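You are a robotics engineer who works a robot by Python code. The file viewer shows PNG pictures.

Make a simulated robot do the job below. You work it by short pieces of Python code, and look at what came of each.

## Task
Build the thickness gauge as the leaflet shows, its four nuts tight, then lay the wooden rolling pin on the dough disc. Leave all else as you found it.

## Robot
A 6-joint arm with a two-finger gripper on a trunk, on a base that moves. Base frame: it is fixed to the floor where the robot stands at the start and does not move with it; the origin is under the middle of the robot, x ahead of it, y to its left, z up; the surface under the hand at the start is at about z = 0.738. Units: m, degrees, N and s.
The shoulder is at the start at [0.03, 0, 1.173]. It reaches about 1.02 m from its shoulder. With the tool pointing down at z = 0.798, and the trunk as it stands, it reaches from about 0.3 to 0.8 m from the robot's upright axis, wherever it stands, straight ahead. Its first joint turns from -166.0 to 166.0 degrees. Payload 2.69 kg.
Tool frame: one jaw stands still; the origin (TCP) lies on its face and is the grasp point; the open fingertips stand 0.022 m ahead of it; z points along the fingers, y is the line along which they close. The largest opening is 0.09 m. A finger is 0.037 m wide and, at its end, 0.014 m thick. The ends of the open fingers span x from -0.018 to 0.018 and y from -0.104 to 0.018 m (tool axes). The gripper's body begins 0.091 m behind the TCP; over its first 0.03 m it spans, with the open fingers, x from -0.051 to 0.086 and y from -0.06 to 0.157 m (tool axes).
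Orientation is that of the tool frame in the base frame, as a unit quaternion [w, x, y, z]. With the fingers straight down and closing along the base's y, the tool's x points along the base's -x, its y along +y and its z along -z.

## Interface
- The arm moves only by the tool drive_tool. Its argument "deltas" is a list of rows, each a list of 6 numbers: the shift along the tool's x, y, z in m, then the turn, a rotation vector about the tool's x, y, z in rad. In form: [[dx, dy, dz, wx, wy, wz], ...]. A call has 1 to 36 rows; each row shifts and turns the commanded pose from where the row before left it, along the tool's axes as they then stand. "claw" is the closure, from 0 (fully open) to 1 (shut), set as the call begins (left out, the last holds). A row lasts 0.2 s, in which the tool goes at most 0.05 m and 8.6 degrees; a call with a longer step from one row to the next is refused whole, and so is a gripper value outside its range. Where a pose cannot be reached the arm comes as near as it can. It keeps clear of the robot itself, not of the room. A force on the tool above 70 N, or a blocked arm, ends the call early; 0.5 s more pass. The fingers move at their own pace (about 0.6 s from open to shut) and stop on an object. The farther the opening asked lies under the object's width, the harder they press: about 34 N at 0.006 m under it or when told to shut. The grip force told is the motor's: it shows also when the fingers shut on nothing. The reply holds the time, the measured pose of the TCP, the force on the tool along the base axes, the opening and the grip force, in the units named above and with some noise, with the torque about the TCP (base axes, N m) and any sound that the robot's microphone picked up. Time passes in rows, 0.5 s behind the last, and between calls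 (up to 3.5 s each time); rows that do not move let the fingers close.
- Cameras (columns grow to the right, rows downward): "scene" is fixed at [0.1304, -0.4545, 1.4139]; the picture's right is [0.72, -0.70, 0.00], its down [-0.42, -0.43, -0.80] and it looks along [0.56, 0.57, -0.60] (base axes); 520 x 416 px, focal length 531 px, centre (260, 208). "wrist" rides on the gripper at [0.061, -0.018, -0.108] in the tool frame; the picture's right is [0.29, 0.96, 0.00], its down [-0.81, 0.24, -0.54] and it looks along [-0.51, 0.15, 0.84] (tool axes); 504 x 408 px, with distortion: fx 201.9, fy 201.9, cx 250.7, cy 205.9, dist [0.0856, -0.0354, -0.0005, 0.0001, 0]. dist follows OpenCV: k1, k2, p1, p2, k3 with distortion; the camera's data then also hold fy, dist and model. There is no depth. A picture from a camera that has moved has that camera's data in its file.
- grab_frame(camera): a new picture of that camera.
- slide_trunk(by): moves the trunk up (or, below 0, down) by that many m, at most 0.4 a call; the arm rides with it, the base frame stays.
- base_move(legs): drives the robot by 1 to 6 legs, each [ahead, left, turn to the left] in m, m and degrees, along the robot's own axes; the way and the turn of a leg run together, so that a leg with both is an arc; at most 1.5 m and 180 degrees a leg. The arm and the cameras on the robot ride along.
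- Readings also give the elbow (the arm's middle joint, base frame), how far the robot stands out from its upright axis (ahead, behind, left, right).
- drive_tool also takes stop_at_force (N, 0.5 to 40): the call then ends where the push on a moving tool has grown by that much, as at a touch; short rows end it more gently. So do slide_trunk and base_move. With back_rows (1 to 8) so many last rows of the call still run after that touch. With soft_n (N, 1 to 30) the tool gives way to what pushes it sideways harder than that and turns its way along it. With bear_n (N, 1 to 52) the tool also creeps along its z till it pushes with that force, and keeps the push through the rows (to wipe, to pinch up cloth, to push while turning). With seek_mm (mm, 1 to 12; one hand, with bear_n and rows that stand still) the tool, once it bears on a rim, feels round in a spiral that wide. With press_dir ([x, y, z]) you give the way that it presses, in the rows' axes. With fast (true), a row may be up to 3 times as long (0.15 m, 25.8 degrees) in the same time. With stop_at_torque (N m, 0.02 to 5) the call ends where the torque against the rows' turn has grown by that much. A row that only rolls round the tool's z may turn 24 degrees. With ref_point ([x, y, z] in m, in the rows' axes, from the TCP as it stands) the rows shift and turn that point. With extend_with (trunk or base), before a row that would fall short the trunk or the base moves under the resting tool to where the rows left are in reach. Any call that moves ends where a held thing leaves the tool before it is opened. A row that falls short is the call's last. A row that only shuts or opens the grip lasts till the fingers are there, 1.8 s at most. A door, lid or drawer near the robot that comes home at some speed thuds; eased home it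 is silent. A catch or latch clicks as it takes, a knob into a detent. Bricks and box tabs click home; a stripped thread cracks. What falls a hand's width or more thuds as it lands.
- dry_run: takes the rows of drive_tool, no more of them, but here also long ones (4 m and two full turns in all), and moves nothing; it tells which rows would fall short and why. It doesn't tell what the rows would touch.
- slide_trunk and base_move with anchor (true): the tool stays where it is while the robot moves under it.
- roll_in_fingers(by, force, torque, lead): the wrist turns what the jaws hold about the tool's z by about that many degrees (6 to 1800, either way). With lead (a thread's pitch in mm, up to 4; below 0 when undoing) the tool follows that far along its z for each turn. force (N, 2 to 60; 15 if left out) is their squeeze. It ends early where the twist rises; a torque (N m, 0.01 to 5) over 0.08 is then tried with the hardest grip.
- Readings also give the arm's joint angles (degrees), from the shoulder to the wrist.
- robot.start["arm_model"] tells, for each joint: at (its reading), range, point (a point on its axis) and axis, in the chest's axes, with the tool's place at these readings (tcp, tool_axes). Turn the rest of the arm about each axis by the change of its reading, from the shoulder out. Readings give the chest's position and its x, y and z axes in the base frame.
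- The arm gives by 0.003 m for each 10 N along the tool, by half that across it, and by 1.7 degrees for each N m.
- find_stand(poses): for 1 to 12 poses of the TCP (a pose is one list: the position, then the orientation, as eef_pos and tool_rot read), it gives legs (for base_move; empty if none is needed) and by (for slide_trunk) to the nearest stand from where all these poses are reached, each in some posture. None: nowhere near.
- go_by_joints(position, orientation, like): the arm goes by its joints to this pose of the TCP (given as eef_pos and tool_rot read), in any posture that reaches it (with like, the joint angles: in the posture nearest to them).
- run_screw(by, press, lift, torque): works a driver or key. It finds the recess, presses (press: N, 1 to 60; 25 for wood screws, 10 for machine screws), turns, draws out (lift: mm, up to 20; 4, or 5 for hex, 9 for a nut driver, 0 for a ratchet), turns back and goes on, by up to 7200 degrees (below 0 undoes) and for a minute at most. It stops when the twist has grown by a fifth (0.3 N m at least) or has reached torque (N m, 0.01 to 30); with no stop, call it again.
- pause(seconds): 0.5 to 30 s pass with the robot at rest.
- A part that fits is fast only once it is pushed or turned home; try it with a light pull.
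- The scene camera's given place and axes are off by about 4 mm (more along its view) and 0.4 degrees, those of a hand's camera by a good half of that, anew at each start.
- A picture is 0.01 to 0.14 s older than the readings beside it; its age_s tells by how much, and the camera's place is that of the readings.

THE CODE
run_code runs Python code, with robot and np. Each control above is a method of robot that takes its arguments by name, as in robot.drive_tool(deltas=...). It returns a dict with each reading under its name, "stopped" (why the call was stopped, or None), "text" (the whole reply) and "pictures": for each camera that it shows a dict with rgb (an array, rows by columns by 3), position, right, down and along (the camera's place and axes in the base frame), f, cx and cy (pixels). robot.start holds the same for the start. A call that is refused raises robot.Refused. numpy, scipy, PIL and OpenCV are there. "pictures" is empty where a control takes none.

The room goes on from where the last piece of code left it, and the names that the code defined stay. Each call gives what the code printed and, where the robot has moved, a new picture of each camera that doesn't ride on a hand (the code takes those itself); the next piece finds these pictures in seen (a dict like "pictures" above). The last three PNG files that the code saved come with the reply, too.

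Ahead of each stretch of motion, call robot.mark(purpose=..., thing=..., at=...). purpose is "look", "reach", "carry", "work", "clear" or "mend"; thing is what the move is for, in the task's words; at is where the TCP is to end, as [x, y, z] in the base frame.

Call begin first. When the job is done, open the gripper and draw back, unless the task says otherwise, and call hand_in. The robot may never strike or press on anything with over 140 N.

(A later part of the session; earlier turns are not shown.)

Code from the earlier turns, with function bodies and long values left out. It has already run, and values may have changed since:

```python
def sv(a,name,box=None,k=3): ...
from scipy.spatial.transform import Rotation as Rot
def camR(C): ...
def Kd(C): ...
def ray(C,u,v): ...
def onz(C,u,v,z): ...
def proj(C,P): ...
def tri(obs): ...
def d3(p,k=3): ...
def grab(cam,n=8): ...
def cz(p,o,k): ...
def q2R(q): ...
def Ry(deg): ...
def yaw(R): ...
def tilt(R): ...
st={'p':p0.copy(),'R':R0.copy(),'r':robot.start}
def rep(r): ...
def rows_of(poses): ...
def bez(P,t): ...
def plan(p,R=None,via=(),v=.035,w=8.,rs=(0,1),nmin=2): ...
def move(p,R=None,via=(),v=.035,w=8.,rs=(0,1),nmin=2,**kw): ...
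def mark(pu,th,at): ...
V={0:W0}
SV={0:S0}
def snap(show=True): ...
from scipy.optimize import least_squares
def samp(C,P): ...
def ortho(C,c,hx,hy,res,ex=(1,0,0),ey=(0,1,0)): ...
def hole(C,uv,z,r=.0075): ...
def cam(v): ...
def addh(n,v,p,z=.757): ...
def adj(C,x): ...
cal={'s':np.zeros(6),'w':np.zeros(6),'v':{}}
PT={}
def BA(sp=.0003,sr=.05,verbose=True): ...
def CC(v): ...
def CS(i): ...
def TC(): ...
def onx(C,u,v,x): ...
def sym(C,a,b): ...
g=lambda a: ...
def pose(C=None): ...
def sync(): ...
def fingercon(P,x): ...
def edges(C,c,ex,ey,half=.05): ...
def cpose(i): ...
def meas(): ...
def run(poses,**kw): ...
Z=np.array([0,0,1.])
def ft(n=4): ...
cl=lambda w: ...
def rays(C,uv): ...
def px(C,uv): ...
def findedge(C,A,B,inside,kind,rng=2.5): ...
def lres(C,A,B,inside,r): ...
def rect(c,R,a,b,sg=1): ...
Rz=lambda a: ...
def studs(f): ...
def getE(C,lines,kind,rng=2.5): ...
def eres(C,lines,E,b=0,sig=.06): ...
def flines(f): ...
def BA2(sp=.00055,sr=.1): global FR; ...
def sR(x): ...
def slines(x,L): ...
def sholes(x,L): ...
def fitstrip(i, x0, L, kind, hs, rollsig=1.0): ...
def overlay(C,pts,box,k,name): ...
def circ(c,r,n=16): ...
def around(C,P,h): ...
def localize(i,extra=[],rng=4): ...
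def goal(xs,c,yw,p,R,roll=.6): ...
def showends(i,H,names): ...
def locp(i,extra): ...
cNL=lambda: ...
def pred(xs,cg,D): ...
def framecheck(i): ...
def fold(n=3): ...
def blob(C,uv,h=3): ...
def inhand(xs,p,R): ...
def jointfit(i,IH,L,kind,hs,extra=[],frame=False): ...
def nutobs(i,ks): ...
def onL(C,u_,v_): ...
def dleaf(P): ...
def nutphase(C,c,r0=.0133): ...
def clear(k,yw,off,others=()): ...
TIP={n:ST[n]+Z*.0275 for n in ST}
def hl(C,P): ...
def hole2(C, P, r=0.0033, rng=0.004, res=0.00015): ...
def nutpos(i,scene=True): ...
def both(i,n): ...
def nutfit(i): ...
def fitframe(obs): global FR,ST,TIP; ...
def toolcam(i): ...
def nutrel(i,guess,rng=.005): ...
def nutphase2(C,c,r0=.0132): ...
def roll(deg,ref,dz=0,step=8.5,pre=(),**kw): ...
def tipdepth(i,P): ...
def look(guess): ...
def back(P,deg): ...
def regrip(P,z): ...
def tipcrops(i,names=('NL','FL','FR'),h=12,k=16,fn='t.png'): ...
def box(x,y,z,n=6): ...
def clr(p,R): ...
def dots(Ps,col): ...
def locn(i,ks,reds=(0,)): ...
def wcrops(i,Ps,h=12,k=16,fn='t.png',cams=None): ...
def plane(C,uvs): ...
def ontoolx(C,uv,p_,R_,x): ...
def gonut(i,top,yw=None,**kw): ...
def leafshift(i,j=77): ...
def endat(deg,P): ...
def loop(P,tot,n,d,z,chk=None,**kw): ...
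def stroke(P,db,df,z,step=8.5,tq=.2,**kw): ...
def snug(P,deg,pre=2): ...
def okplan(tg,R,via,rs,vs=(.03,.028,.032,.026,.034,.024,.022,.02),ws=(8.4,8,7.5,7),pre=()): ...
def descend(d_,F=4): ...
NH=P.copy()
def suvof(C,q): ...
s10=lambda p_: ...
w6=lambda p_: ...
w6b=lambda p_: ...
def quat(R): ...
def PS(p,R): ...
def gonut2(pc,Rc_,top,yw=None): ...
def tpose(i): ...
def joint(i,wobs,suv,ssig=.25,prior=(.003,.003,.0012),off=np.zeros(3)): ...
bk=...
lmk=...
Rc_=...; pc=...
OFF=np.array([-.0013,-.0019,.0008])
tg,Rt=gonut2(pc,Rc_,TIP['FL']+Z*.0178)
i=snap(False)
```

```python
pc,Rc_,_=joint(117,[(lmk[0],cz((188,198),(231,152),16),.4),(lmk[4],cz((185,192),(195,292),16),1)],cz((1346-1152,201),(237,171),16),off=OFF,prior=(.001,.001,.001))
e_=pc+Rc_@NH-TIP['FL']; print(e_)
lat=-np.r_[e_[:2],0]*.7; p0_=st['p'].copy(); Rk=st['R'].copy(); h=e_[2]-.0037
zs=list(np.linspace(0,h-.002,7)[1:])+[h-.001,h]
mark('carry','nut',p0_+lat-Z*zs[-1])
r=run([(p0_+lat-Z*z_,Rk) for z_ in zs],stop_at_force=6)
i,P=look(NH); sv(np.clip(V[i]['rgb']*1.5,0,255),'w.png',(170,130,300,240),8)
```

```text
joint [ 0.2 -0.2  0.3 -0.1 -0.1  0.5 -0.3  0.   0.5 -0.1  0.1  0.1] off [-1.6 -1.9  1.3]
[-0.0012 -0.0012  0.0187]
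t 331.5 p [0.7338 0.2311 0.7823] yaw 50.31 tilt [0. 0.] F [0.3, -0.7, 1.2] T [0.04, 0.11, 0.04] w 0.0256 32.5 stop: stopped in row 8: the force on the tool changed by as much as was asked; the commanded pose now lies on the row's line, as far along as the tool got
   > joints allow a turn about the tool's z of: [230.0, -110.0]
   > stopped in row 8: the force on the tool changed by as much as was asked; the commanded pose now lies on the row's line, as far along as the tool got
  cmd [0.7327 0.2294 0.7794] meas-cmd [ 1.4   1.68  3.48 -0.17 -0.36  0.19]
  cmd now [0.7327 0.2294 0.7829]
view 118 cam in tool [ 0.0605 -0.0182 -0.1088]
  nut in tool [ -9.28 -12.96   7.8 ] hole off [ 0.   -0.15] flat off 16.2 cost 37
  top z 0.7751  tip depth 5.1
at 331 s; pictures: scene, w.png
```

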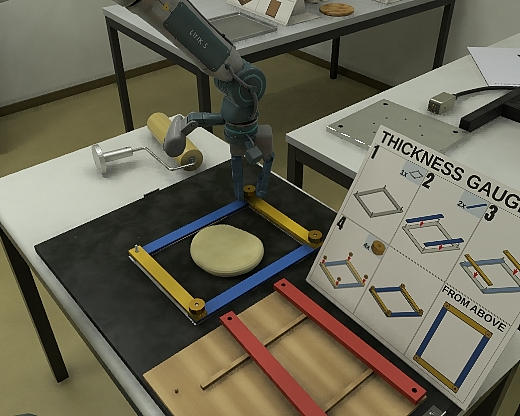

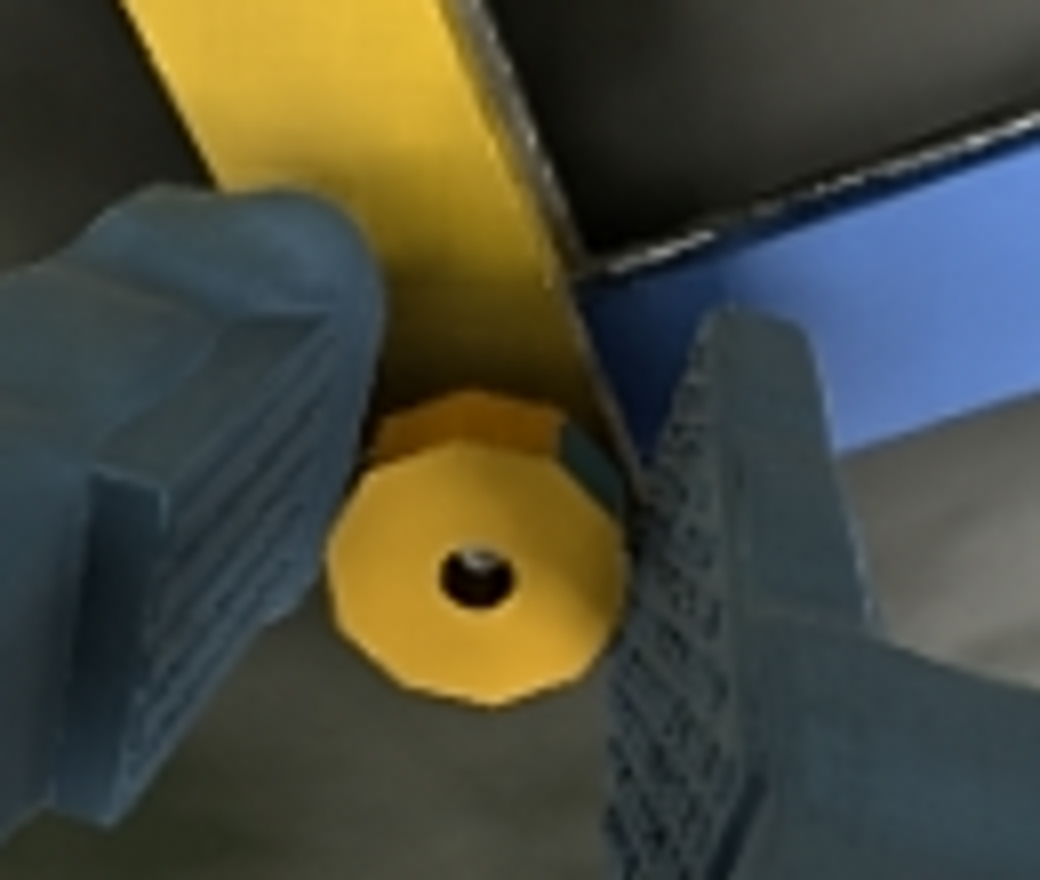

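```python
mark('work','nut',endat(220,P))
r=roll(220,[P[0],P[1],0],dz=.0007,stop_at_torque=.2); print(r['joint angles'])
i,P=look(P); tot=220
if not r['stopped']:
    i,P,r,tot=loop(P,tot,1,299,.0066); print(r['joint angles'])
sv(np.clip(V[i]['rgb']*1.5,0,255),'w.png',(170,130,300,240),6)
```

```text
t 337.2 p [0.7599 0.2183 0.781 ] yaw -169.56 tilt [ 0.01 -0.11] F [-1.6, 0.0, -1.7] T [-0.04, -0.03, 0.02] w 0.0256 32.3 stop: None
   > joints allow a turn about the tool's z of: [10.0, -330.0]
  cmd [0.76  0.217 0.782] meas-cmd [ 0.61  1.93 -0.23  0.09 -0.49  0.24]
[10.8, 73.0, 0.0, 60.7, 0.1, 45.8, 158.0]
view 119 cam in tool [ 0.0622 -0.0187 -0.1094]
  nut in tool [ -9.07 -12.99   7.52] hole off [0.15 0.  ] flat off 15.4 cost 47
  top z 0.7743  tip depth 4.5
t 342.4 p [0.7422 0.2127 0.7833] yaw 129.43 tilt [0.2  0.16] F [-0.4, -0.3, -0.1] T [-0.03, 0.0, -0.01] w 0.0336 0.1 stop: None
  nut in tool [ -9.32 -16.26   9.31] hole off [0.   0.15] flat off -9.4 cost 24
  top z 0.7743  tip depth 4.8
t 343.0 p [0.7389 0.223  0.7797] yaw 129.18 tilt [-0.01  0.26] F [-0.7, 1.0, -0.7] T [-0.03, -0.01, 0.03] w 0.0336 0.1 stop: None
t 344.3 p [0.7393 0.2229 0.78  ] yaw 129.07 tilt [-0.    0.26] F [2.2, -1.4, 1.0] T [-0.06, -0.01, 0.0] w 0.024 20.2 stop: None
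  nut in tool [  0.17 -12.32   5.96] hole off [0.15 0.  ] flat off -12.5 cost 34
  top z 0.7749  tip depth 5.0
t 351.9 p [0.7512 0.2172 0.7793] yaw -169.90 tilt [ 0.01 -0.11] F [3.5, 2.1, -0.6] T [-0.04, -0.05, -0.03] w 0.024 19.7 stop: None
  nut in tool [  0.16 -12.29   6.02] hole off [0.15 0.  ] flat off -13.1 cost 49
  top z 0.7735  tip depth 4.1
== total 519 [0.7494 0.2294 0.7736] [-0.01 -0.  ]
[11.1, 72.0, 0.0, 63.6, 0.2, 43.9, 157.9]
at 352 s; pictures: scene, w.png
```

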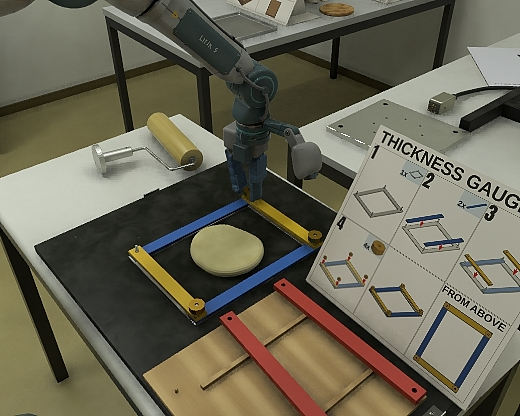

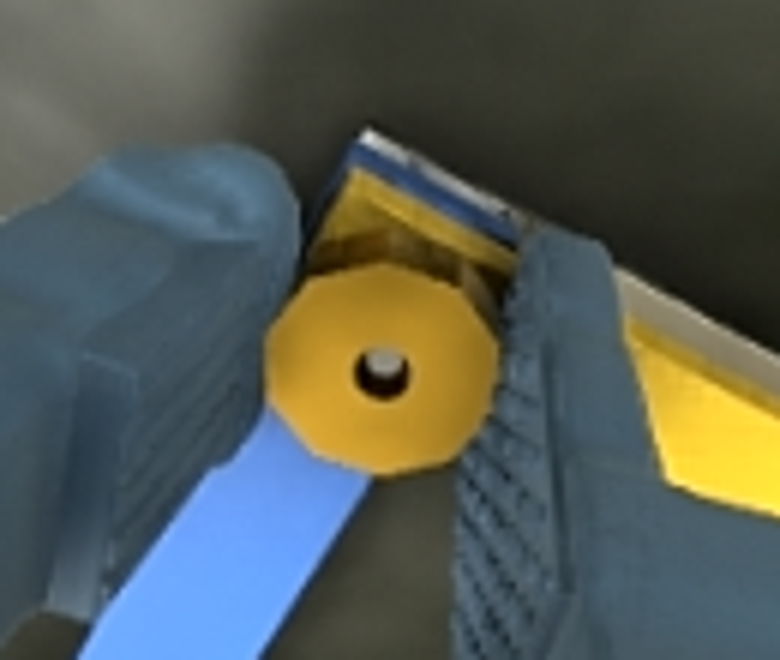

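```python
i,P,r,tot=loop(P,tot,1,299,.0072)
if not r['stopped']:
    i,P,r,g_=stroke(P,309,299,.0077); tot+=g_; print(tot,r['joint angles'])
sv(np.clip(V[i]['rgb']*1.5,0,255),'w.png',(170,130,300,240),6)
```

```text
t 357.2 p [0.7365 0.2185 0.7813] yaw 129.84 tilt [0.3  0.11] F [0.4, -0.4, 0.0] T [-0.03, 0.02, 0.01] w 0.0337 0.0 stop: None
  nut in tool [ -0.41 -17.14   7.08] hole off [0.15 0.  ] flat off -1.7 cost 20
  top z 0.7739  tip depth 3.9
t 357.9 p [0.738  0.2213 0.7809] yaw 129.33 tilt [0.2  0.16] F [-0.4, -0.4, 0.0] T [-0.03, 0.01, -0.01] w 0.0337 0.0 stop: None
t 358.4 p [0.74   0.221  0.7806] yaw 129.59 tilt [0.1  0.21] F [0.6, 0.1, 1.1] T [-0.11, 0.12, 0.0] w 0.0252 19.0 stop: None
  nut in tool [  0.37 -13.08   7.45] hole off [0.15 0.  ] flat off -1.5 cost 19
  top z 0.7737  tip depth 3.9
t 366.2 p [0.75   0.2171 0.7791] yaw -170.24 tilt [ 0.02 -0.23] F [2.1, 3.3, 0.3] T [-0.04, 0.09, 0.03] w 0.0251 32.7 stop: None
  nut in tool [  0.14 -12.84   7.61] hole off [0.15 0.  ] flat off -0.9 cost 34
  top z 0.7721  tip depth 3.0
== total 818 [0.7484 0.2291 0.7721] [-0.01 -0.  ]
t 371.2 p [0.7379 0.2152 0.7807] yaw 139.51 tilt [0.29 0.14] F [-0.2, 1.6, -0.5] T [0.0, 0.01, -0.01] w 0.0343 0.0 stop: None
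   > joints allow a turn about the tool's z of: [320.0, -20.0]
  cmd [0.7373 0.2164 0.7802] meas-cmd [ 1.41 -0.84  0.38  0.25 -0.25  0.4 ]
view 126 cam in tool [ 0.0614 -0.0195 -0.1076]
  nut in tool [ -0.74 -17.97   8.17] hole off [0.3 0. ] flat off -14.9 cost 21
  top z 0.7725  tip depth 2.9
t 371.8 p [0.7404 0.2179 0.7811] yaw 139.29 tilt [0.19 0.17] F [0.4, 0.2, -0.3] T [0.02, 0.01, 0.02] w 0.0343 0.1 stop: None
   > joints allow a turn about the tool's z of: [320.0, -20.0]
  cmd [0.7413 0.2197 0.7802] meas-cmd [-0.78 -0.98  0.25  0.16 -0.25  0.22]
t 372.3 p [0.7408 0.2194 0.7784] yaw 139.25 tilt [-0.25 -0.03] F [-0.2, 1.3, 0.7] T [-0.07, 0.09, -0.03] w 0.026 18.6 stop: None
   > mean force: [-0.03, -0.01, 0.05]
   > joints allow a turn about the tool's z of: [320.0, -20.0]
  cmd [0.7413 0.2197 0.7802] meas-cmd [-0.73  0.12 -1.14 -0.22 -0.34  0.2 ]
view 127 cam in tool [ 0.0599 -0.0181 -0.1089]
  nut in tool [  0.32 -13.22   6.46] hole off [0.3 0. ] flat off -15.2 cost 16
  top z 0.7737  tip depth 3.1
t 378.8 p [0.7632 0.2268 0.7782] yaw -101.77 tilt [-0.02 -0.16] F [-1.5, 0.2, 0.1] T [-0.09, -0.12, 0.0] w 0.0254 33.2 stop: stopped in row 31: the torque grew by the amount asked; the commanded pose is now the measured one
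   > joints allow a turn about the tool's z of: [80.0, -260.0]
   > stopped in row 31: the torque grew by the amount asked; the commanded pose is now the measured one
  cmd [0.7631 0.2265 0.7795] meas-cmd [-0.62  0.   -0.74  0.1  -0.33  0.05]
view 128 cam in tool [ 0.0595 -0.0191 -0.1089]
  nut in tool [ -0.03 -12.96   7.34] hole off [0.15 0.  ] flat off -15.3 cost 56
  top z 0.7714  tip depth 2.3
1058.8388034725149 [10.2, 73.3, 0.0, 60.5, 0.2, 45.7, 90.7]
at 379 s; pictures: scene, w.png
```

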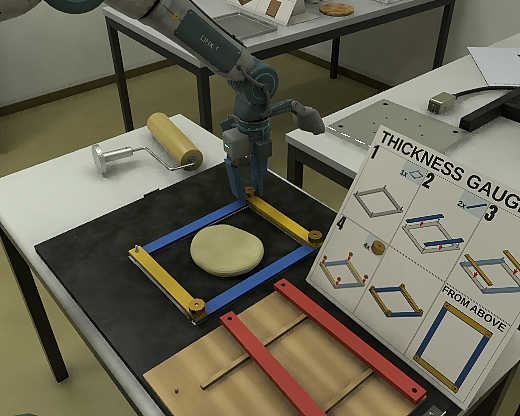

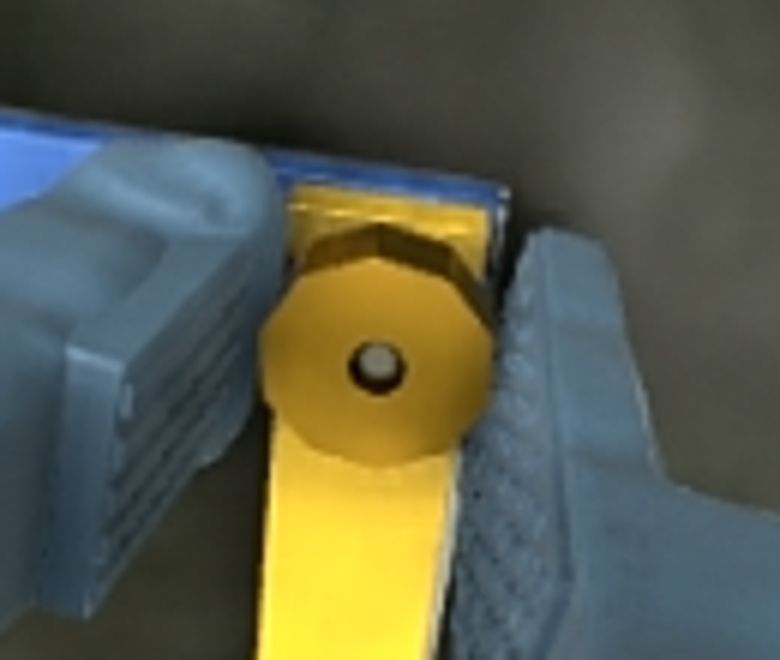

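```python
i,P,r=snug(P,28)
print(tipcrops(i,('NL',)),leafshift(i))
```

```text
nut in tool [ -0.03 -12.96   7.35] hole off [0.15 0.  ] flat off -15.3 cost 55
t 381.9 p [0.7606 0.2209 0.7796] yaw -129.43 tilt [-0.01 -0.26] F [1.8, -2.5, 0.5] T [-0.04, -0.01, 0.08] w 0.0254 33.0 stop: None
   > joints allow a turn about the tool's z of: [50.0, -290.0]
  cmd [0.7597 0.2208 0.7788] meas-cmd [-0.11 -0.07  0.62 -0.   -0.41  0.22]
view 129 cam in tool [ 0.0594 -0.0189 -0.1072]
  nut in tool [  0.05 -12.94   7.12] hole off [0.15 0.  ] flat off -14.8 cost 62
  top z 0.7723  tip depth 2.5
  nut in tool [  0.05 -12.94   7.13] hole off [0.15 0.  ] flat off -14.8 cost 63
hand turned 27.8, slip -0.5, nut turned 28.3
{'NL': (124, 233)} [-0. -0.]
at 382 s; pictures: scene, t.png
```

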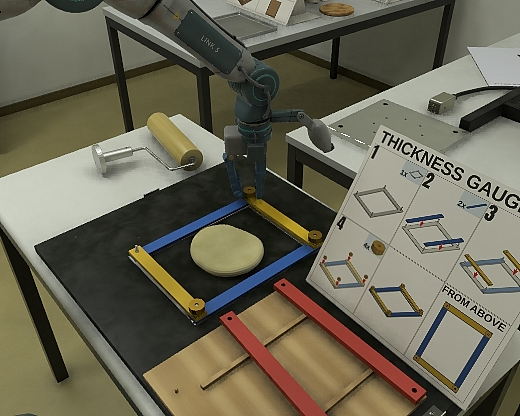

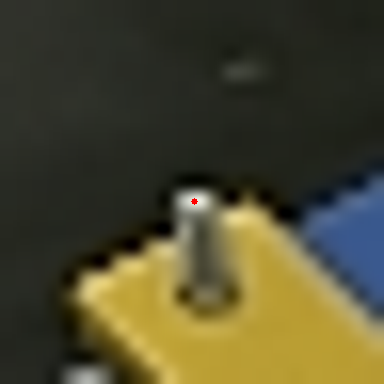

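```python
i,P,r=snug(P,30,0)
print(tipcrops(i,('NL',)),leafshift(i))
```

```text
nut in tool [  0.05 -12.94   7.13] hole off [0.15 0.  ] flat off -14.8 cost 63
t 384.6 p [0.7538 0.2185 0.7793] yaw -159.15 tilt [ 0.06 -0.34] F [-2.4, 0.6, -0.2] T [-0.07, -0.07, 0.14] w 0.0254 33.1 stop: None
   > joints allow a turn about the tool's z of: [20.0, -320.0]
  cmd [0.7541 0.2169 0.7794] meas-cmd [-0.02  1.09 -0.06  0.06 -0.64  0.51]
view 130 cam in tool [ 0.0609 -0.0166 -0.1078]
  nut in tool [ -0.12 -12.93   7.44] hole off [ 0.3  -0.15] flat off -17.3 cost 67
  top z 0.7719  tip depth 2.2
  nut in tool [ -0.12 -12.94   7.43] hole off [ 0.3  -0.15] flat off -17.2 cost 67
hand turned 29.7, slip 2.4, nut turned 27.3
{'NL': (124, 233)} [-0. -0.]
at 385 s; pictures: scene, t.png
```

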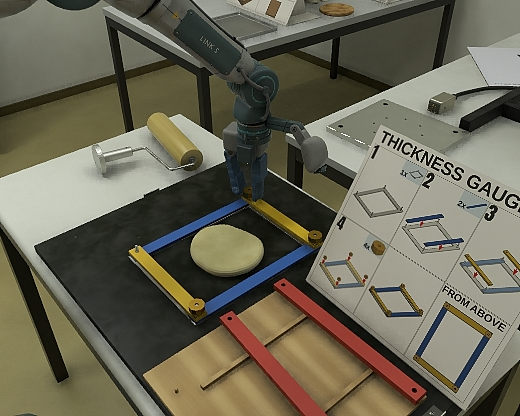

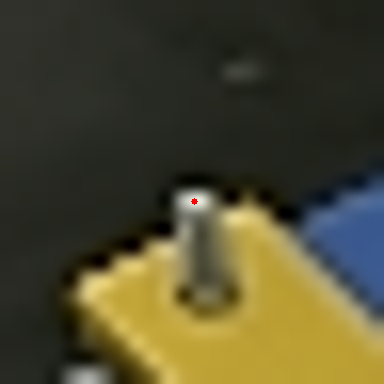

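```python
i,P,r=snug(P,18,0); print(r['joint angles'])
print(tipcrops(i,('NL',)),leafshift(i))
```

```text
nut in tool [ -0.12 -12.94   7.43] hole off [ 0.3  -0.15] flat off -17.2 cost 67
t 386.2 p [0.7511 0.2168 0.7796] yaw -177.59 tilt [-0.11 -0.12] F [-1.2, 0.5, 0.1] T [-0.11, -0.06, 0.02] w 0.0253 31.7 stop: None
   > joints allow a turn about the tool's z of: [0.0, -330.0]
  cmd [0.7502 0.2172 0.7794] meas-cmd [ 0.68 -0.2   0.81 -0.19 -0.45  0.19]
view 131 cam in tool [ 0.0601 -0.0184 -0.1088]
  nut in tool [  0.11 -12.69   7.19] hole off [ 0.3  -0.15] flat off 6.4 cost 28
  top z 0.7730  tip depth 2.4
  nut in tool [  0.11 -12.69   7.2 ] hole off [ 0.3  -0.15] flat off 6.4 cost 28
hand turned 18.3, slip 12.4, nut turned 5.9
[11.1, 71.9, 0.0, 63.9, -0.3, 43.8, 165.9]
{'NL': (124, 233)} [-0.01 -0.  ]
at 386 s; pictures: scene, t.png
```

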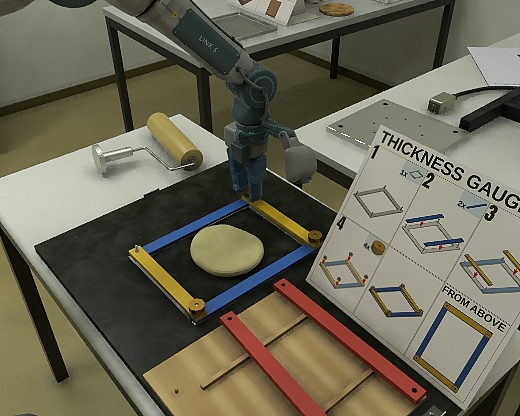

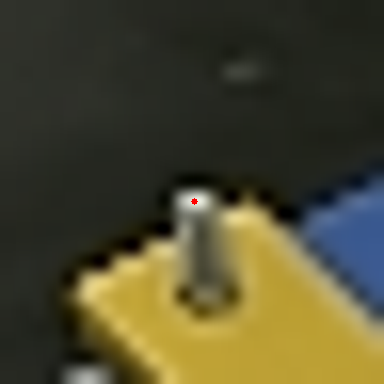

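```python
mark('work','nut',endat(-36,P))
i,P=back(P,36); i,P=regrip(P,st['p'][2]-(P[2]-.0076))
i,P,r=snug(P,22); print(r['joint angles'])
print(tipcrops(i,('NL',)),leafshift(i))
```

```text
t 387.9 p [0.7611 0.2165 0.7793] yaw -141.21 tilt [-0.11 -0.04] F [0.3, 0.2, -0.2] T [0.0, 0.02, -0.01] w 0.034 0.1 stop: None
   > joints allow a turn about the tool's z of: [40.0, -300.0]
  cmd [0.7608 0.2164 0.7806] meas-cmd [-0.03  0.1  -1.46  0.03 -0.37  0.42]
view 132 cam in tool [ 0.0599 -0.0181 -0.1076]
  nut in tool [ -0.42 -17.25   7.51] hole off [0.15 0.  ] flat off 6.9 cost 43
  top z 0.7717  tip depth 2.3
t 388.3 p [0.7585 0.2196 0.7801] yaw -141.57 tilt [-0.07 -0.15] F [-0.5, -0.2, 0.9] T [-0.02, 0.01, 0.0] w 0.034 0.0 stop: None
   > joints allow a turn about the tool's z of: [40.0, -300.0]
  cmd [0.7579 0.2194 0.7793] meas-cmd [ 0.26  0.38  0.37 -0.08 -0.49  0.22]
t 388.9 p [0.7583 0.2194 0.7793] yaw -141.72 tilt [-0.07 -0.15] F [-1.8, 1.1, -0.2] T [-0.11, -0.13, -0.04] w 0.0241 22.8 stop: None
   > mean force: [-1.03, 0.61, -0.32]
   > joints allow a turn about the tool's z of: [40.0, -300.0]
  cmd [0.7579 0.2194 0.7793] meas-cmd [ 0.56 -0.21  0.24 -0.15 -0.35  0.19]
view 133 cam in tool [ 0.0608 -0.0176 -0.108 ]
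  nut in tool [ -0.29 -12.23   7.85] hole off [ 0.15 -0.15] flat off 5.7 cost 87
  top z 0.7714  tip depth 2.3
  nut in tool [ -0.29 -12.23   7.85] hole off [ 0.15 -0.15] flat off 5.6 cost 86
t 392.3 p [0.7546 0.2164 0.7772] yaw -162.75 tilt [ 0.03 -0.23] F [1.7, -1.8, 0.7] T [-0.05, -0.06, 0.28] w 0.0256 33.7 stop: None
   > joints allow a turn about the tool's z of: [20.0, -320.0]
  cmd [0.7538 0.2172 0.7793] meas-cmd [ 0.49 -0.77 -1.08  0.08 -0.5   0.77]
view 134 cam in tool [ 0.0602 -0.0177 -0.1097]
  nut in tool [  0.17 -12.91   7.88] hole off [ 0.3  -0.15] flat off -14.3 cost 65
  top z 0.7703  tip depth 2.2
  nut in tool [  0.18 -12.91   7.86] hole off [ 0.3  -0.15] flat off -14.3 cost 65
hand turned 21.4, slip 19.9, nut turned 1.5
[11.2, 72.2, 0.0, 63.0, 0.1, 44.3, 151.0]
{'NL': (124, 233)} [-0.   -0.01]
at 392 s; pictures: scene, t.png
```

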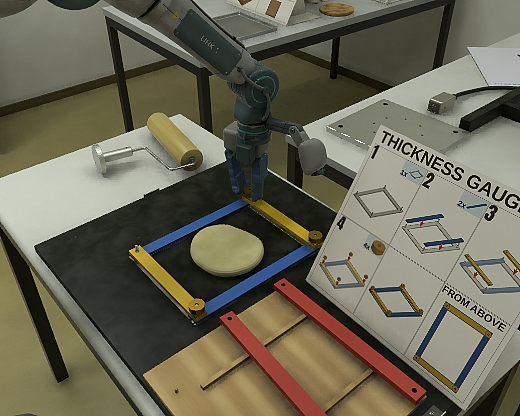

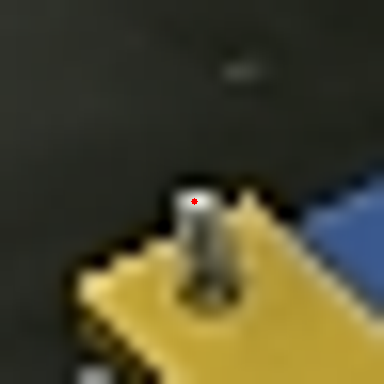

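```python
for yw in (-66,-64,-62,-60,-58): print(yw,[float(round(clear(4,yw,o_/1000)*1000,1)) for o_ in (-12,-11,-10,-9,-8)])
Rg=Ry(-62); tg=np.r_[PT['n4'][:2],.795]+Rg@np.array([.010,.0148,0])-OFF*[1,1,0]
p0_,R0_=st['p'].copy(),st['R'].copy()
pa=p0_+R0_[:,1]*.0015
pre=[(pa,R0_),(pa,R0_),(pa+Z*.008,R0_),(pa+Z*.022,R0_)]
poses=okplan(tg,Rg,[pa+np.array([-.02,-.01,.055]),np.array([.48,.06,.84]),tg+np.array([.005,.02,.04])],(.1,.9),vs=(.04,.035),pre=pre)
print(min(min(clr(p_,R_).values()) for p_,R_ in poses),np.round([p_[2] for p_,_ in poses],3))
if poses and min(min(clr(p_,R_).values()) for p_,R_ in poses)>30:
    mark('clear','nut',pre[-1][0]); run(pre,claw=cl(.031))
    mark('reach','nut',tg); r=run(poses); print(r['joint angles'])
    i=snap(True); print(tipcrops(i,('NL','NR','FR','FL')),leafshift(i))
    print(nutrel(i,np.array([-.01,-.0148,.034])))
```

```text
-66 [3.4, 2.5, 1.5, 0.5, -0.5]
-64 [2.4, 3.1, 2.1, 1.1, 0.1]
-62 [1.6, 2.6, 2.8, 1.8, 0.8]
-60 [1.0, 2.0, 3.0, 2.4, 1.4]
-58 [0.6, 1.6, 2.6, 2.1, 1.1]
ok 0.04 8.4 18
42 [0.807 0.814 0.82  0.824 0.827 0.829 0.831 0.831 0.832 0.832 0.831 0.83  0.827 0.824 0.82  0.812 0.803 0.795]
t 393.5 p [0.7534 0.2145 0.802 ] yaw -163.45 tilt [ 0.03 -0.23] F [-0.5, 0.9, -0.5] T [0.02, -0.03, 0.04] w 0.0305 0.1 stop: None
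   > joints allow a turn about the tool's z of: [20.0, -320.0]
  cmd [0.7547 0.2149 0.8002] meas-cmd [-2.1  -0.05  2.08  0.07 -0.44  0.18]
t 397.6 p [ 0.3654 -0.1833  0.7907] yaw -61.85 tilt [ 0.28 -0.43] F [-0.1, 0.3, -0.9] T [0.01, 0.01, -0.01] w 0.0305 0.1 stop: None
   > joints allow a turn about the tool's z of: [170.0, -170.0]
  cmd [ 0.3644 -0.1821  0.795 ] meas-cmd [-0.03 -1.61 -3.48  0.28 -0.34  0.16]
[61.2, 62.3, 0.0, 85.1, 0.9, 32.3, -0.9]
view 135 cam in tool [ 0.0609 -0.02   -0.1093]
{'NL': (124, 233), 'NR': (184, 293), 'FR': (303, 223), 'FL': (237, 178)} [-0.01 -0.  ]
  nut in tool [ -9.63 -17.09  31.27] hole off [0. 0.] flat off -12.8 cost 23
(array([-0.0096, -0.0171,  0.0313]), np.float64(-12.79015828539842))
at 398 s; pictures: scene, w.png, t.png
```

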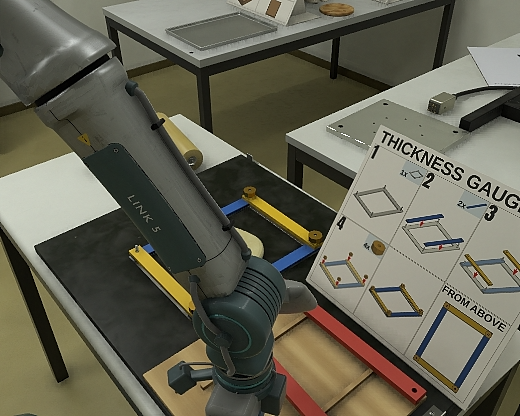

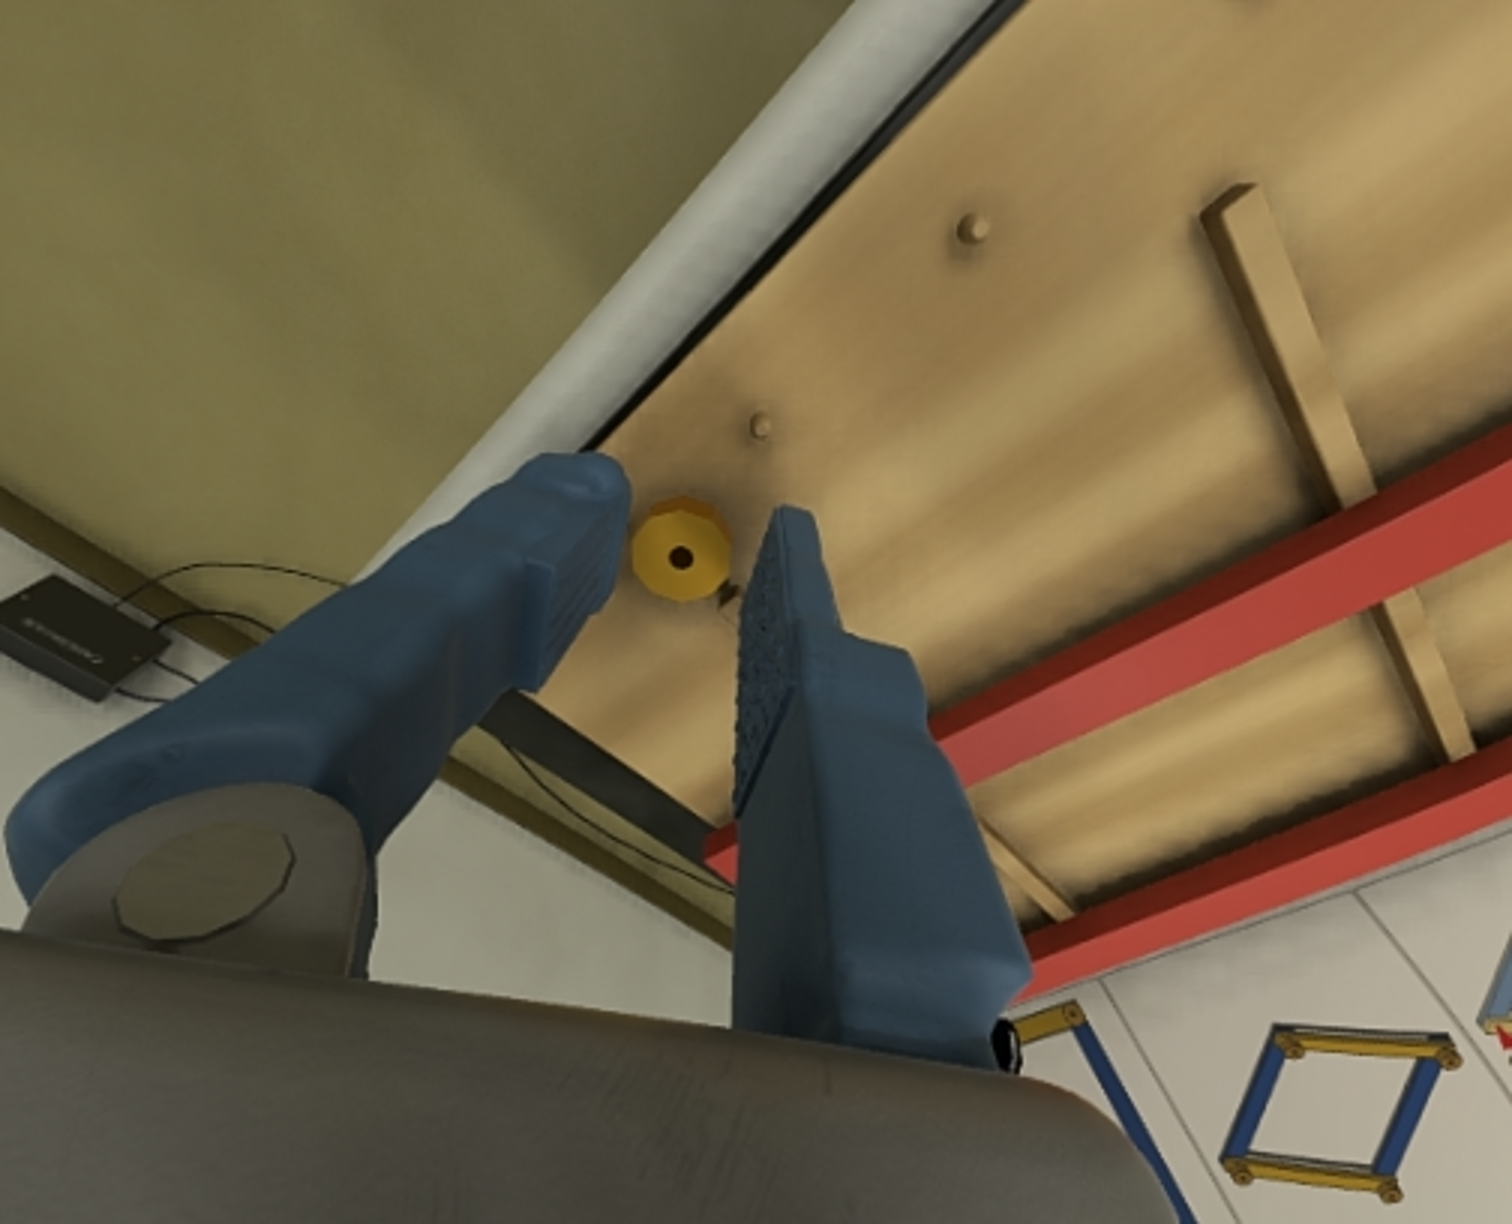

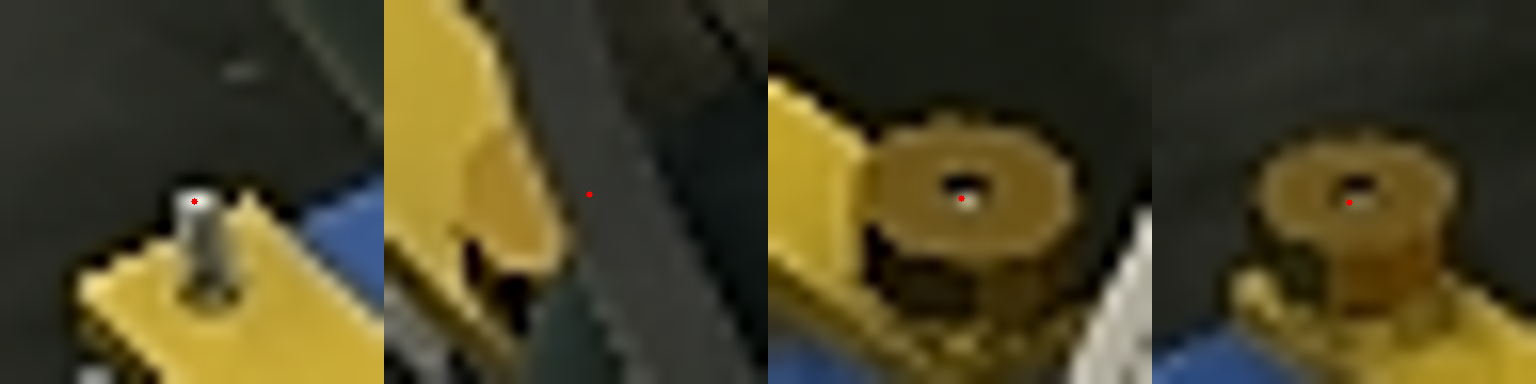

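```python
Rc_=tpose(135)[1]
r=descend(Rc_@np.array([.0004,-.0023,.0237]))
i=snap(False); P,fl=nutrel(i,np.array([-.010,-.0148,.0075])); sv(V[i]['rgb'],'w.png',(170,130,300,240),8)
```

```text
t 399.3 p [ 0.3608 -0.1841  0.7681] yaw -61.85 tilt [ 0.28 -0.43] F [1.1, 0.2, 0.2] T [0.0, 0.02, 0.01] w 0.0305 0.0 stop: None
   > joints allow a turn about the tool's z of: [170.0, -170.0]
  cmd [ 0.3624 -0.1827  0.7713] meas-cmd [-0.93 -2.06 -2.62  0.18 -0.23  0.1 ]
view 136 cam in tool [ 0.059  -0.0171 -0.1088]
  nut in tool [-10.39 -15.25   7.63] hole off [0. 0.] flat off -13.6 cost 23
at 399 s; pictures: scene, w.png
```

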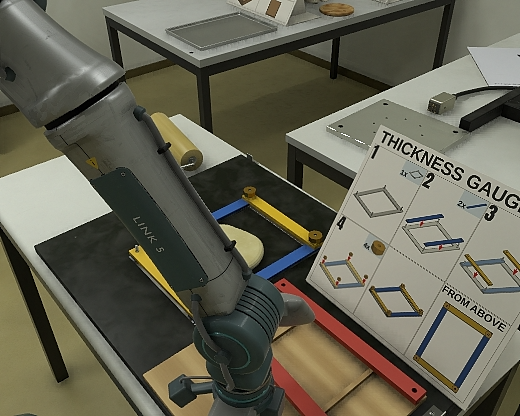

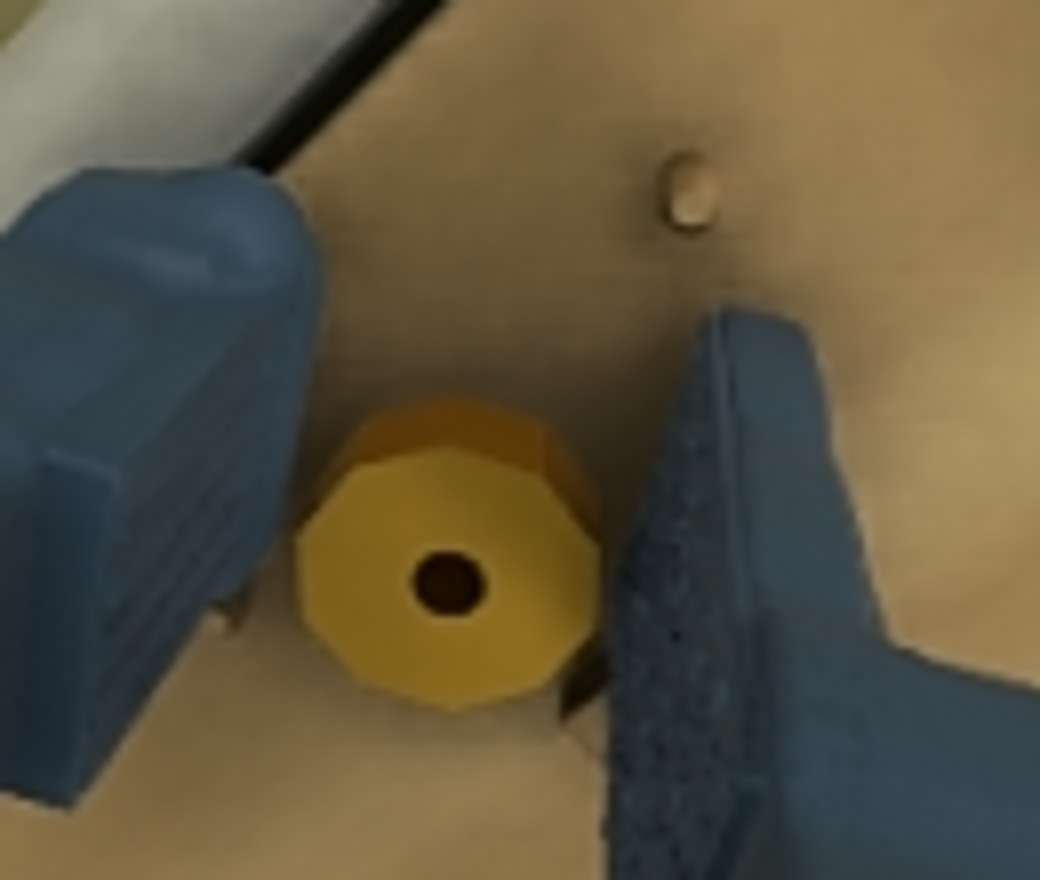

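```python
Rk=st['R'].copy(); tg=st['p']+Rk@np.array([-.0012,-.0013,0])
mark('reach','nut',tg)
r=run([(tg,Rk),(tg,Rk)],claw=cl(.0255))
r=run([(tg,Rk)],claw=cl(.0195))
i=snap(False); P,fl=nutrel(i,np.array([-.009,-.013,.0075])); sv(V[i]['rgb'],'w.png',(170,130,300,240),8)
```

```text
t 400.2 p [ 0.3615 -0.1847  0.7687] yaw -61.85 tilt [ 0.43 -0.39] F [-0.2, 1.1, 1.9] T [0.02, -0.01, 0.0] w 0.026 12.5 stop: None
   > joints allow a turn about the tool's z of: [170.0, -170.0]
  cmd [ 0.3618 -0.1844  0.7713] meas-cmd [-0.24 -0.91 -2.92  0.33 -0.25  0.08]
t 400.7 p [ 0.3614 -0.1849  0.7686] yaw -61.91 tilt [ 0.33 -0.33] F [-1.1, -0.6, 2.2] T [-0.02, 0.03, -0.03] w 0.0257 32.4 stop: None
   > mean force: [-0.31, 0.8, 1.66]
   > joints allow a turn about the tool's z of: [170.0, -170.0]
  cmd [ 0.3618 -0.1844  0.7713] meas-cmd [-0.33 -1.15 -3.02  0.24 -0.27  0.05]
view 137 cam in tool [ 0.0597 -0.0183 -0.1069]
  nut in tool [-10.2  -12.84   8.45] hole off [0. 0.] flat off -14.6 cost 44
at 401 s; pictures: scene, w.png
```

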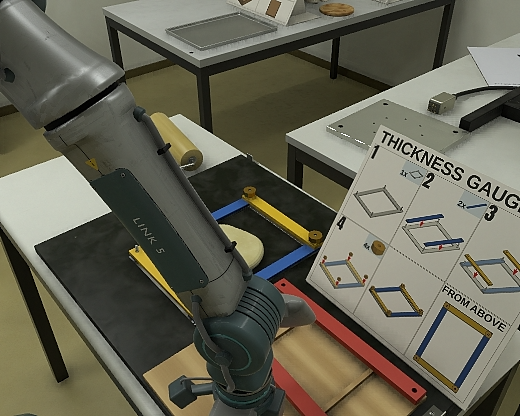

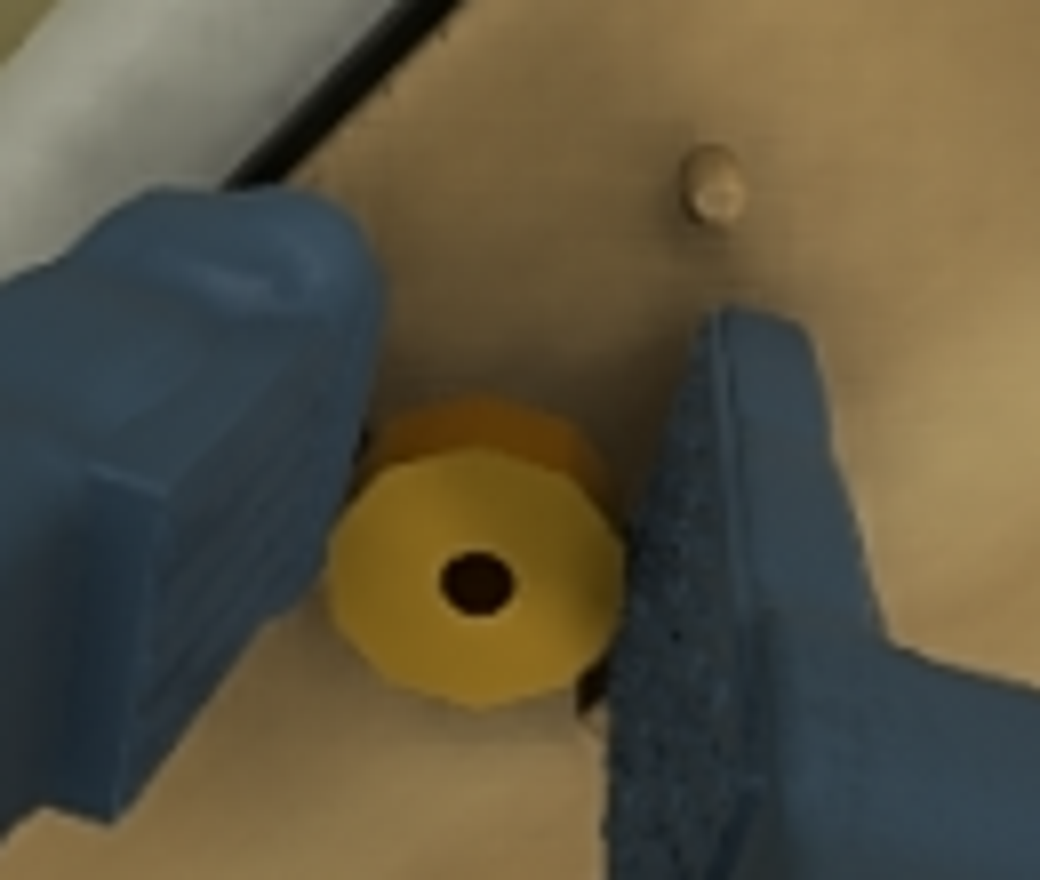

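```python
NH=P.copy()
fitframe([(CS(135),'NL',cz((196,200),(124,233),16),.4),(CS(135),'FR',cz((965-768,200),(303,223),16),.6),(CS(135),'FL',cz((1356-1152,202),(237,178),16),.6)])
Rp=Ry(63); tg=TIP['NL']+Z*.051-Rp@NH+np.array([.0005,.002,.001])
p0_=st['p'].copy()
poses=okplan(tg,Rp,[p0_+Z*.1,np.array([.43,.0,.84])],(.1,1),vs=(.035,.03))
print(np.round([np.hypot(p_[0]-.075,p_[1]-.36) for p_,_ in poses],3),np.round([p_ for p_,_ in poses[:4]],3),min(min(clr(p_,R_).values()) for p_,R_ in poses))
mark('carry','nut',tg); r=run(poses); print(r['joint angles'])
i=snap(True); P,fl=nutrel(i,NH); NH=P.copy()
pm,Rm=tpose(i); nt=pm+OFF+Rm@NH
print(wcrops(i,[(CC(i),V[i]['rgb'],TIP['NL']-OFF),(CS(i),SV[i]['rgb'],nt),(CS(i),SV[i]['rgb'],TIP['NL'])]))
```

```text
frame moved [-1.3491  0.5222] -0.05 res [ 0.1 -0.1 -0.1  0.1 -0.2  0.1] {'NR': array([-1.4,  0.6]), 'FR': array([-1.4,  0.4]), 'NL': array([-1.3,  0.6]), 'FL': array([-1.3,  0.4])}
ok 0.035 8.4 19
[0.615 0.611 0.599 0.582 0.565 0.547 0.53  0.514 0.499 0.484 0.47  0.458 0.446 0.435 0.426 0.418 0.412 0.408 0.407] [[ 0.362 -0.184  0.781]
 [ 0.364 -0.179  0.798]
 [ 0.37  -0.161  0.818]
 [ 0.378 -0.137  0.83 ]] 168
t 405.0 p [0.4618 0.2398 0.829 ] yaw 63.19 tilt [ 0.14 -0.45] F [-0.2, 0.4, 0.2] T [0.02, 0.0, 0.01] w 0.0257 32.5 stop: None
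   > joints allow a turn about the tool's z of: [250.0, -90.0]
  cmd [0.464  0.2413 0.8311] meas-cmd [-2.08 -1.29 -1.71  0.2  -0.39  0.19]
[16.4, 44.4, 0.0, 127.6, 2.3, 7.5, -82.6]
view 138 cam in tool [ 0.0603 -0.0181 -0.1082]
  nut in tool [ -9.83 -12.89   7.92] hole off [0. 0.] flat off -13.3 cost 29
[(220, 162), (119, 212), (124, 233)]
at 405 s; pictures: scene, w.png, t.png
```

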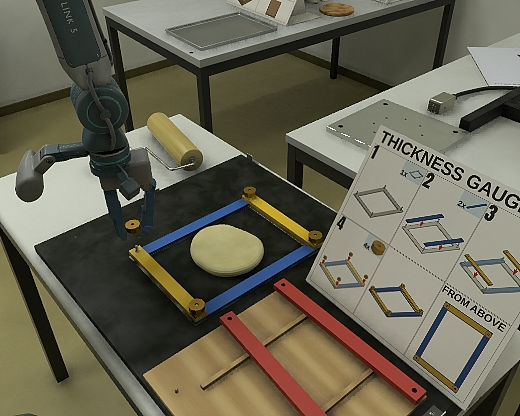

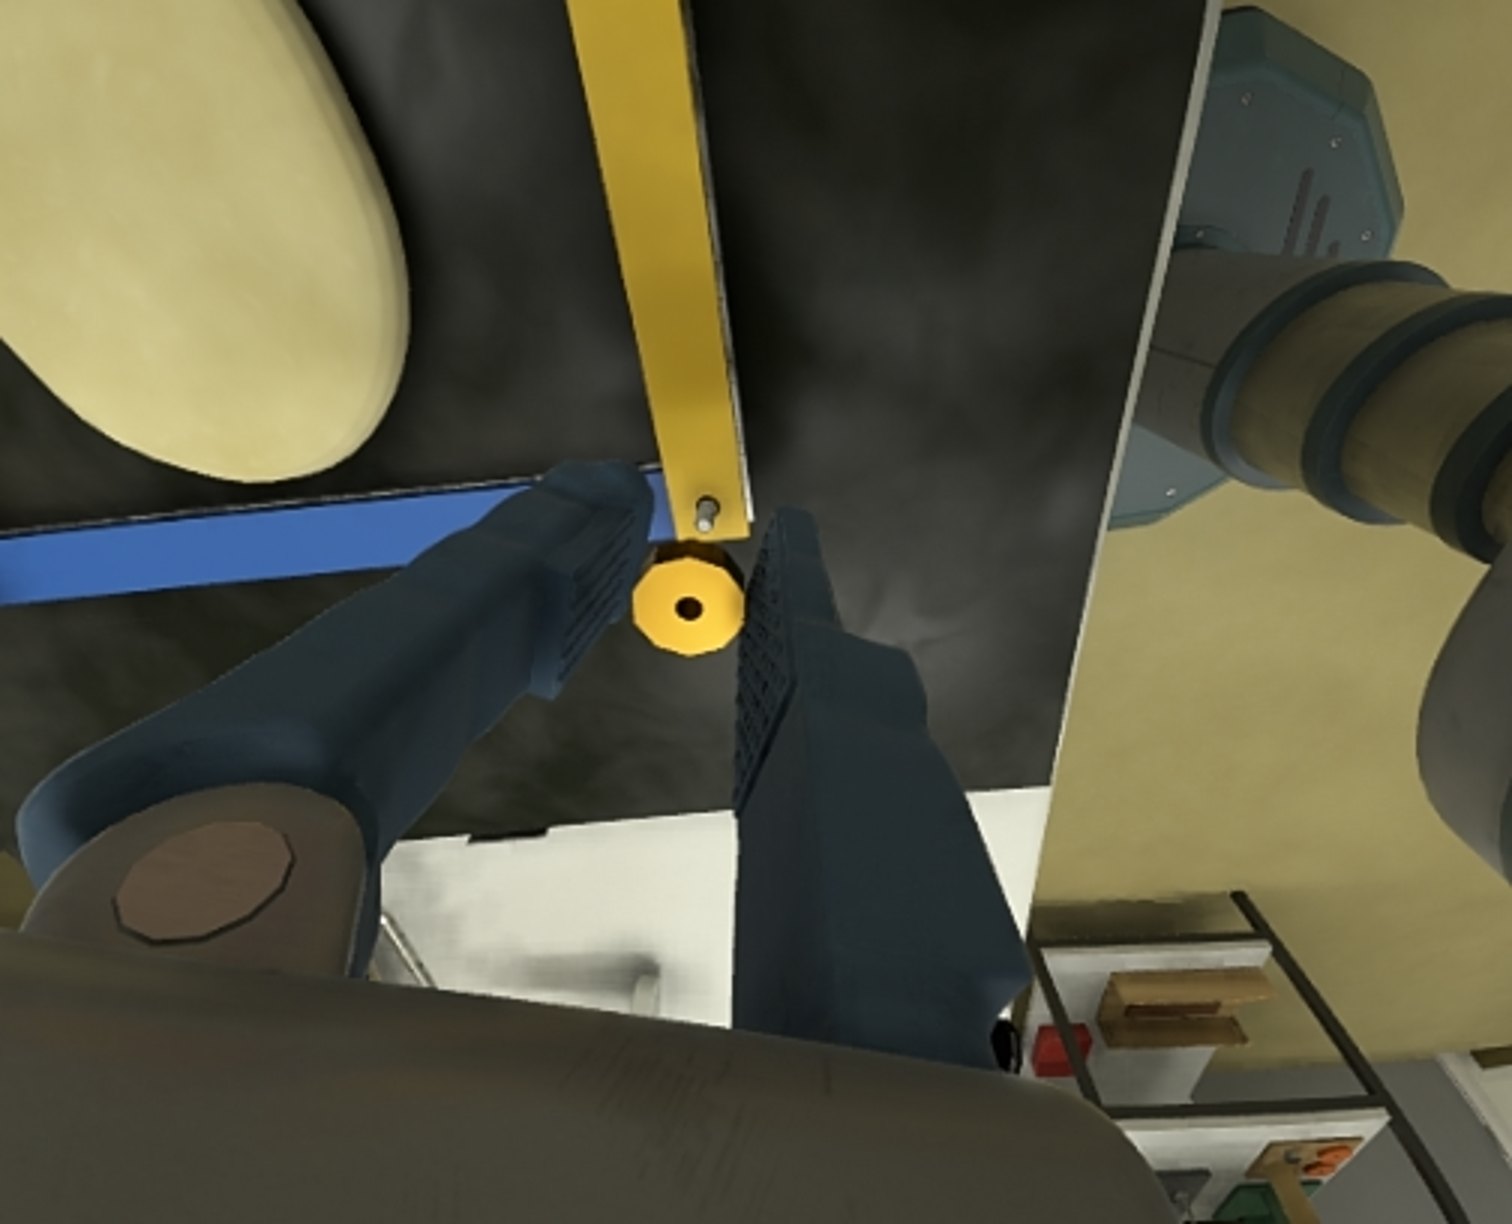

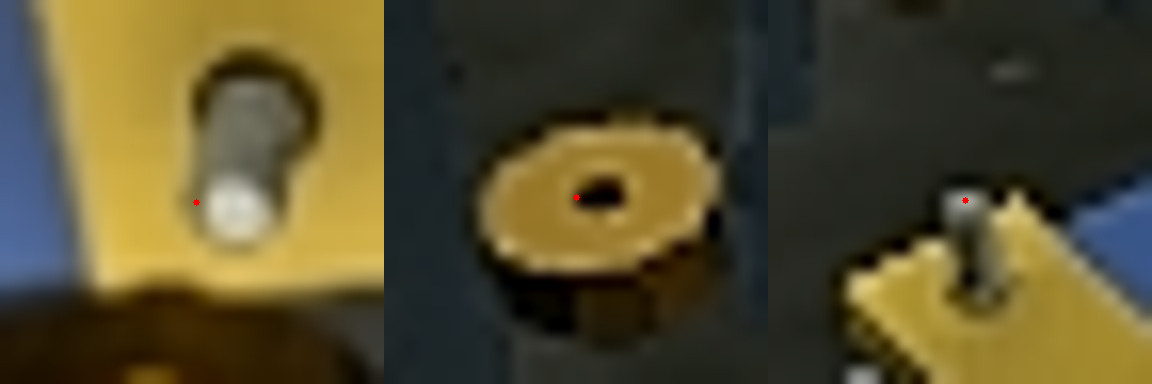

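```python
pc,Rc_,bk=joint(138,[(TIP['NL'],cz((236,210),(220,162),16),.3),(np.r_[TIP['NL'][:2],.757],cz((250,120),(220,162),16),.6)],cz((216,194),(119,212),16),off=OFF)
print(pc+Rc_@NH-TIP['NL'],tilt(Rc_)); O2=pc-tpose(138)[0]
lmk=[bk(d3((662,473)),.749),bk(d3((1052,786)),.739),bk(d3((467,837)),.739)]
tg,Rt=gonut2(pc,Rc_,TIP['NL']+Z*.019,63)
mark('carry','nut',tg); r=move(tg,Rt,v=.01,stop_at_force=3)
i=snap(True)
print(wcrops(i,[(CC(138),V[138]['rgb'],lmk[0]-O2),(CC(i),V[i]['rgb'],lmk[0]-O2),(CS(i),SV[i]['rgb'],TIP['NL']+Z*.019)]))
```

```text
joint [ 0.1  0.2  0.2 -0.2 -0.5 -0.1  0.7 -0.3 -0.2  0.1  0.1 -0. ] off [ 0.9 -2.8  0.6]
[-0.0006 -0.0021  0.0518] [ 0.2165 -0.3755]
t 407.0 p [0.4628 0.2434 0.7978] yaw 63.18 tilt [-0.16  0.04] F [0.0, 0.1, -0.8] T [0.01, 0.02, 0.01] w 0.0257 32.3 stop: None
   > joints allow a turn about the tool's z of: [250.0, -100.0]
  cmd [0.4647 0.2435 0.7983] meas-cmd [-1.06 -0.65 -0.08 -0.05 -0.4   0.4 ]
view 139 cam in tool [ 0.0609 -0.0197 -0.1086]
[(208, 145), (206, 156), (122, 225)]
at 407 s; pictures: scene, w.png, t.png
```

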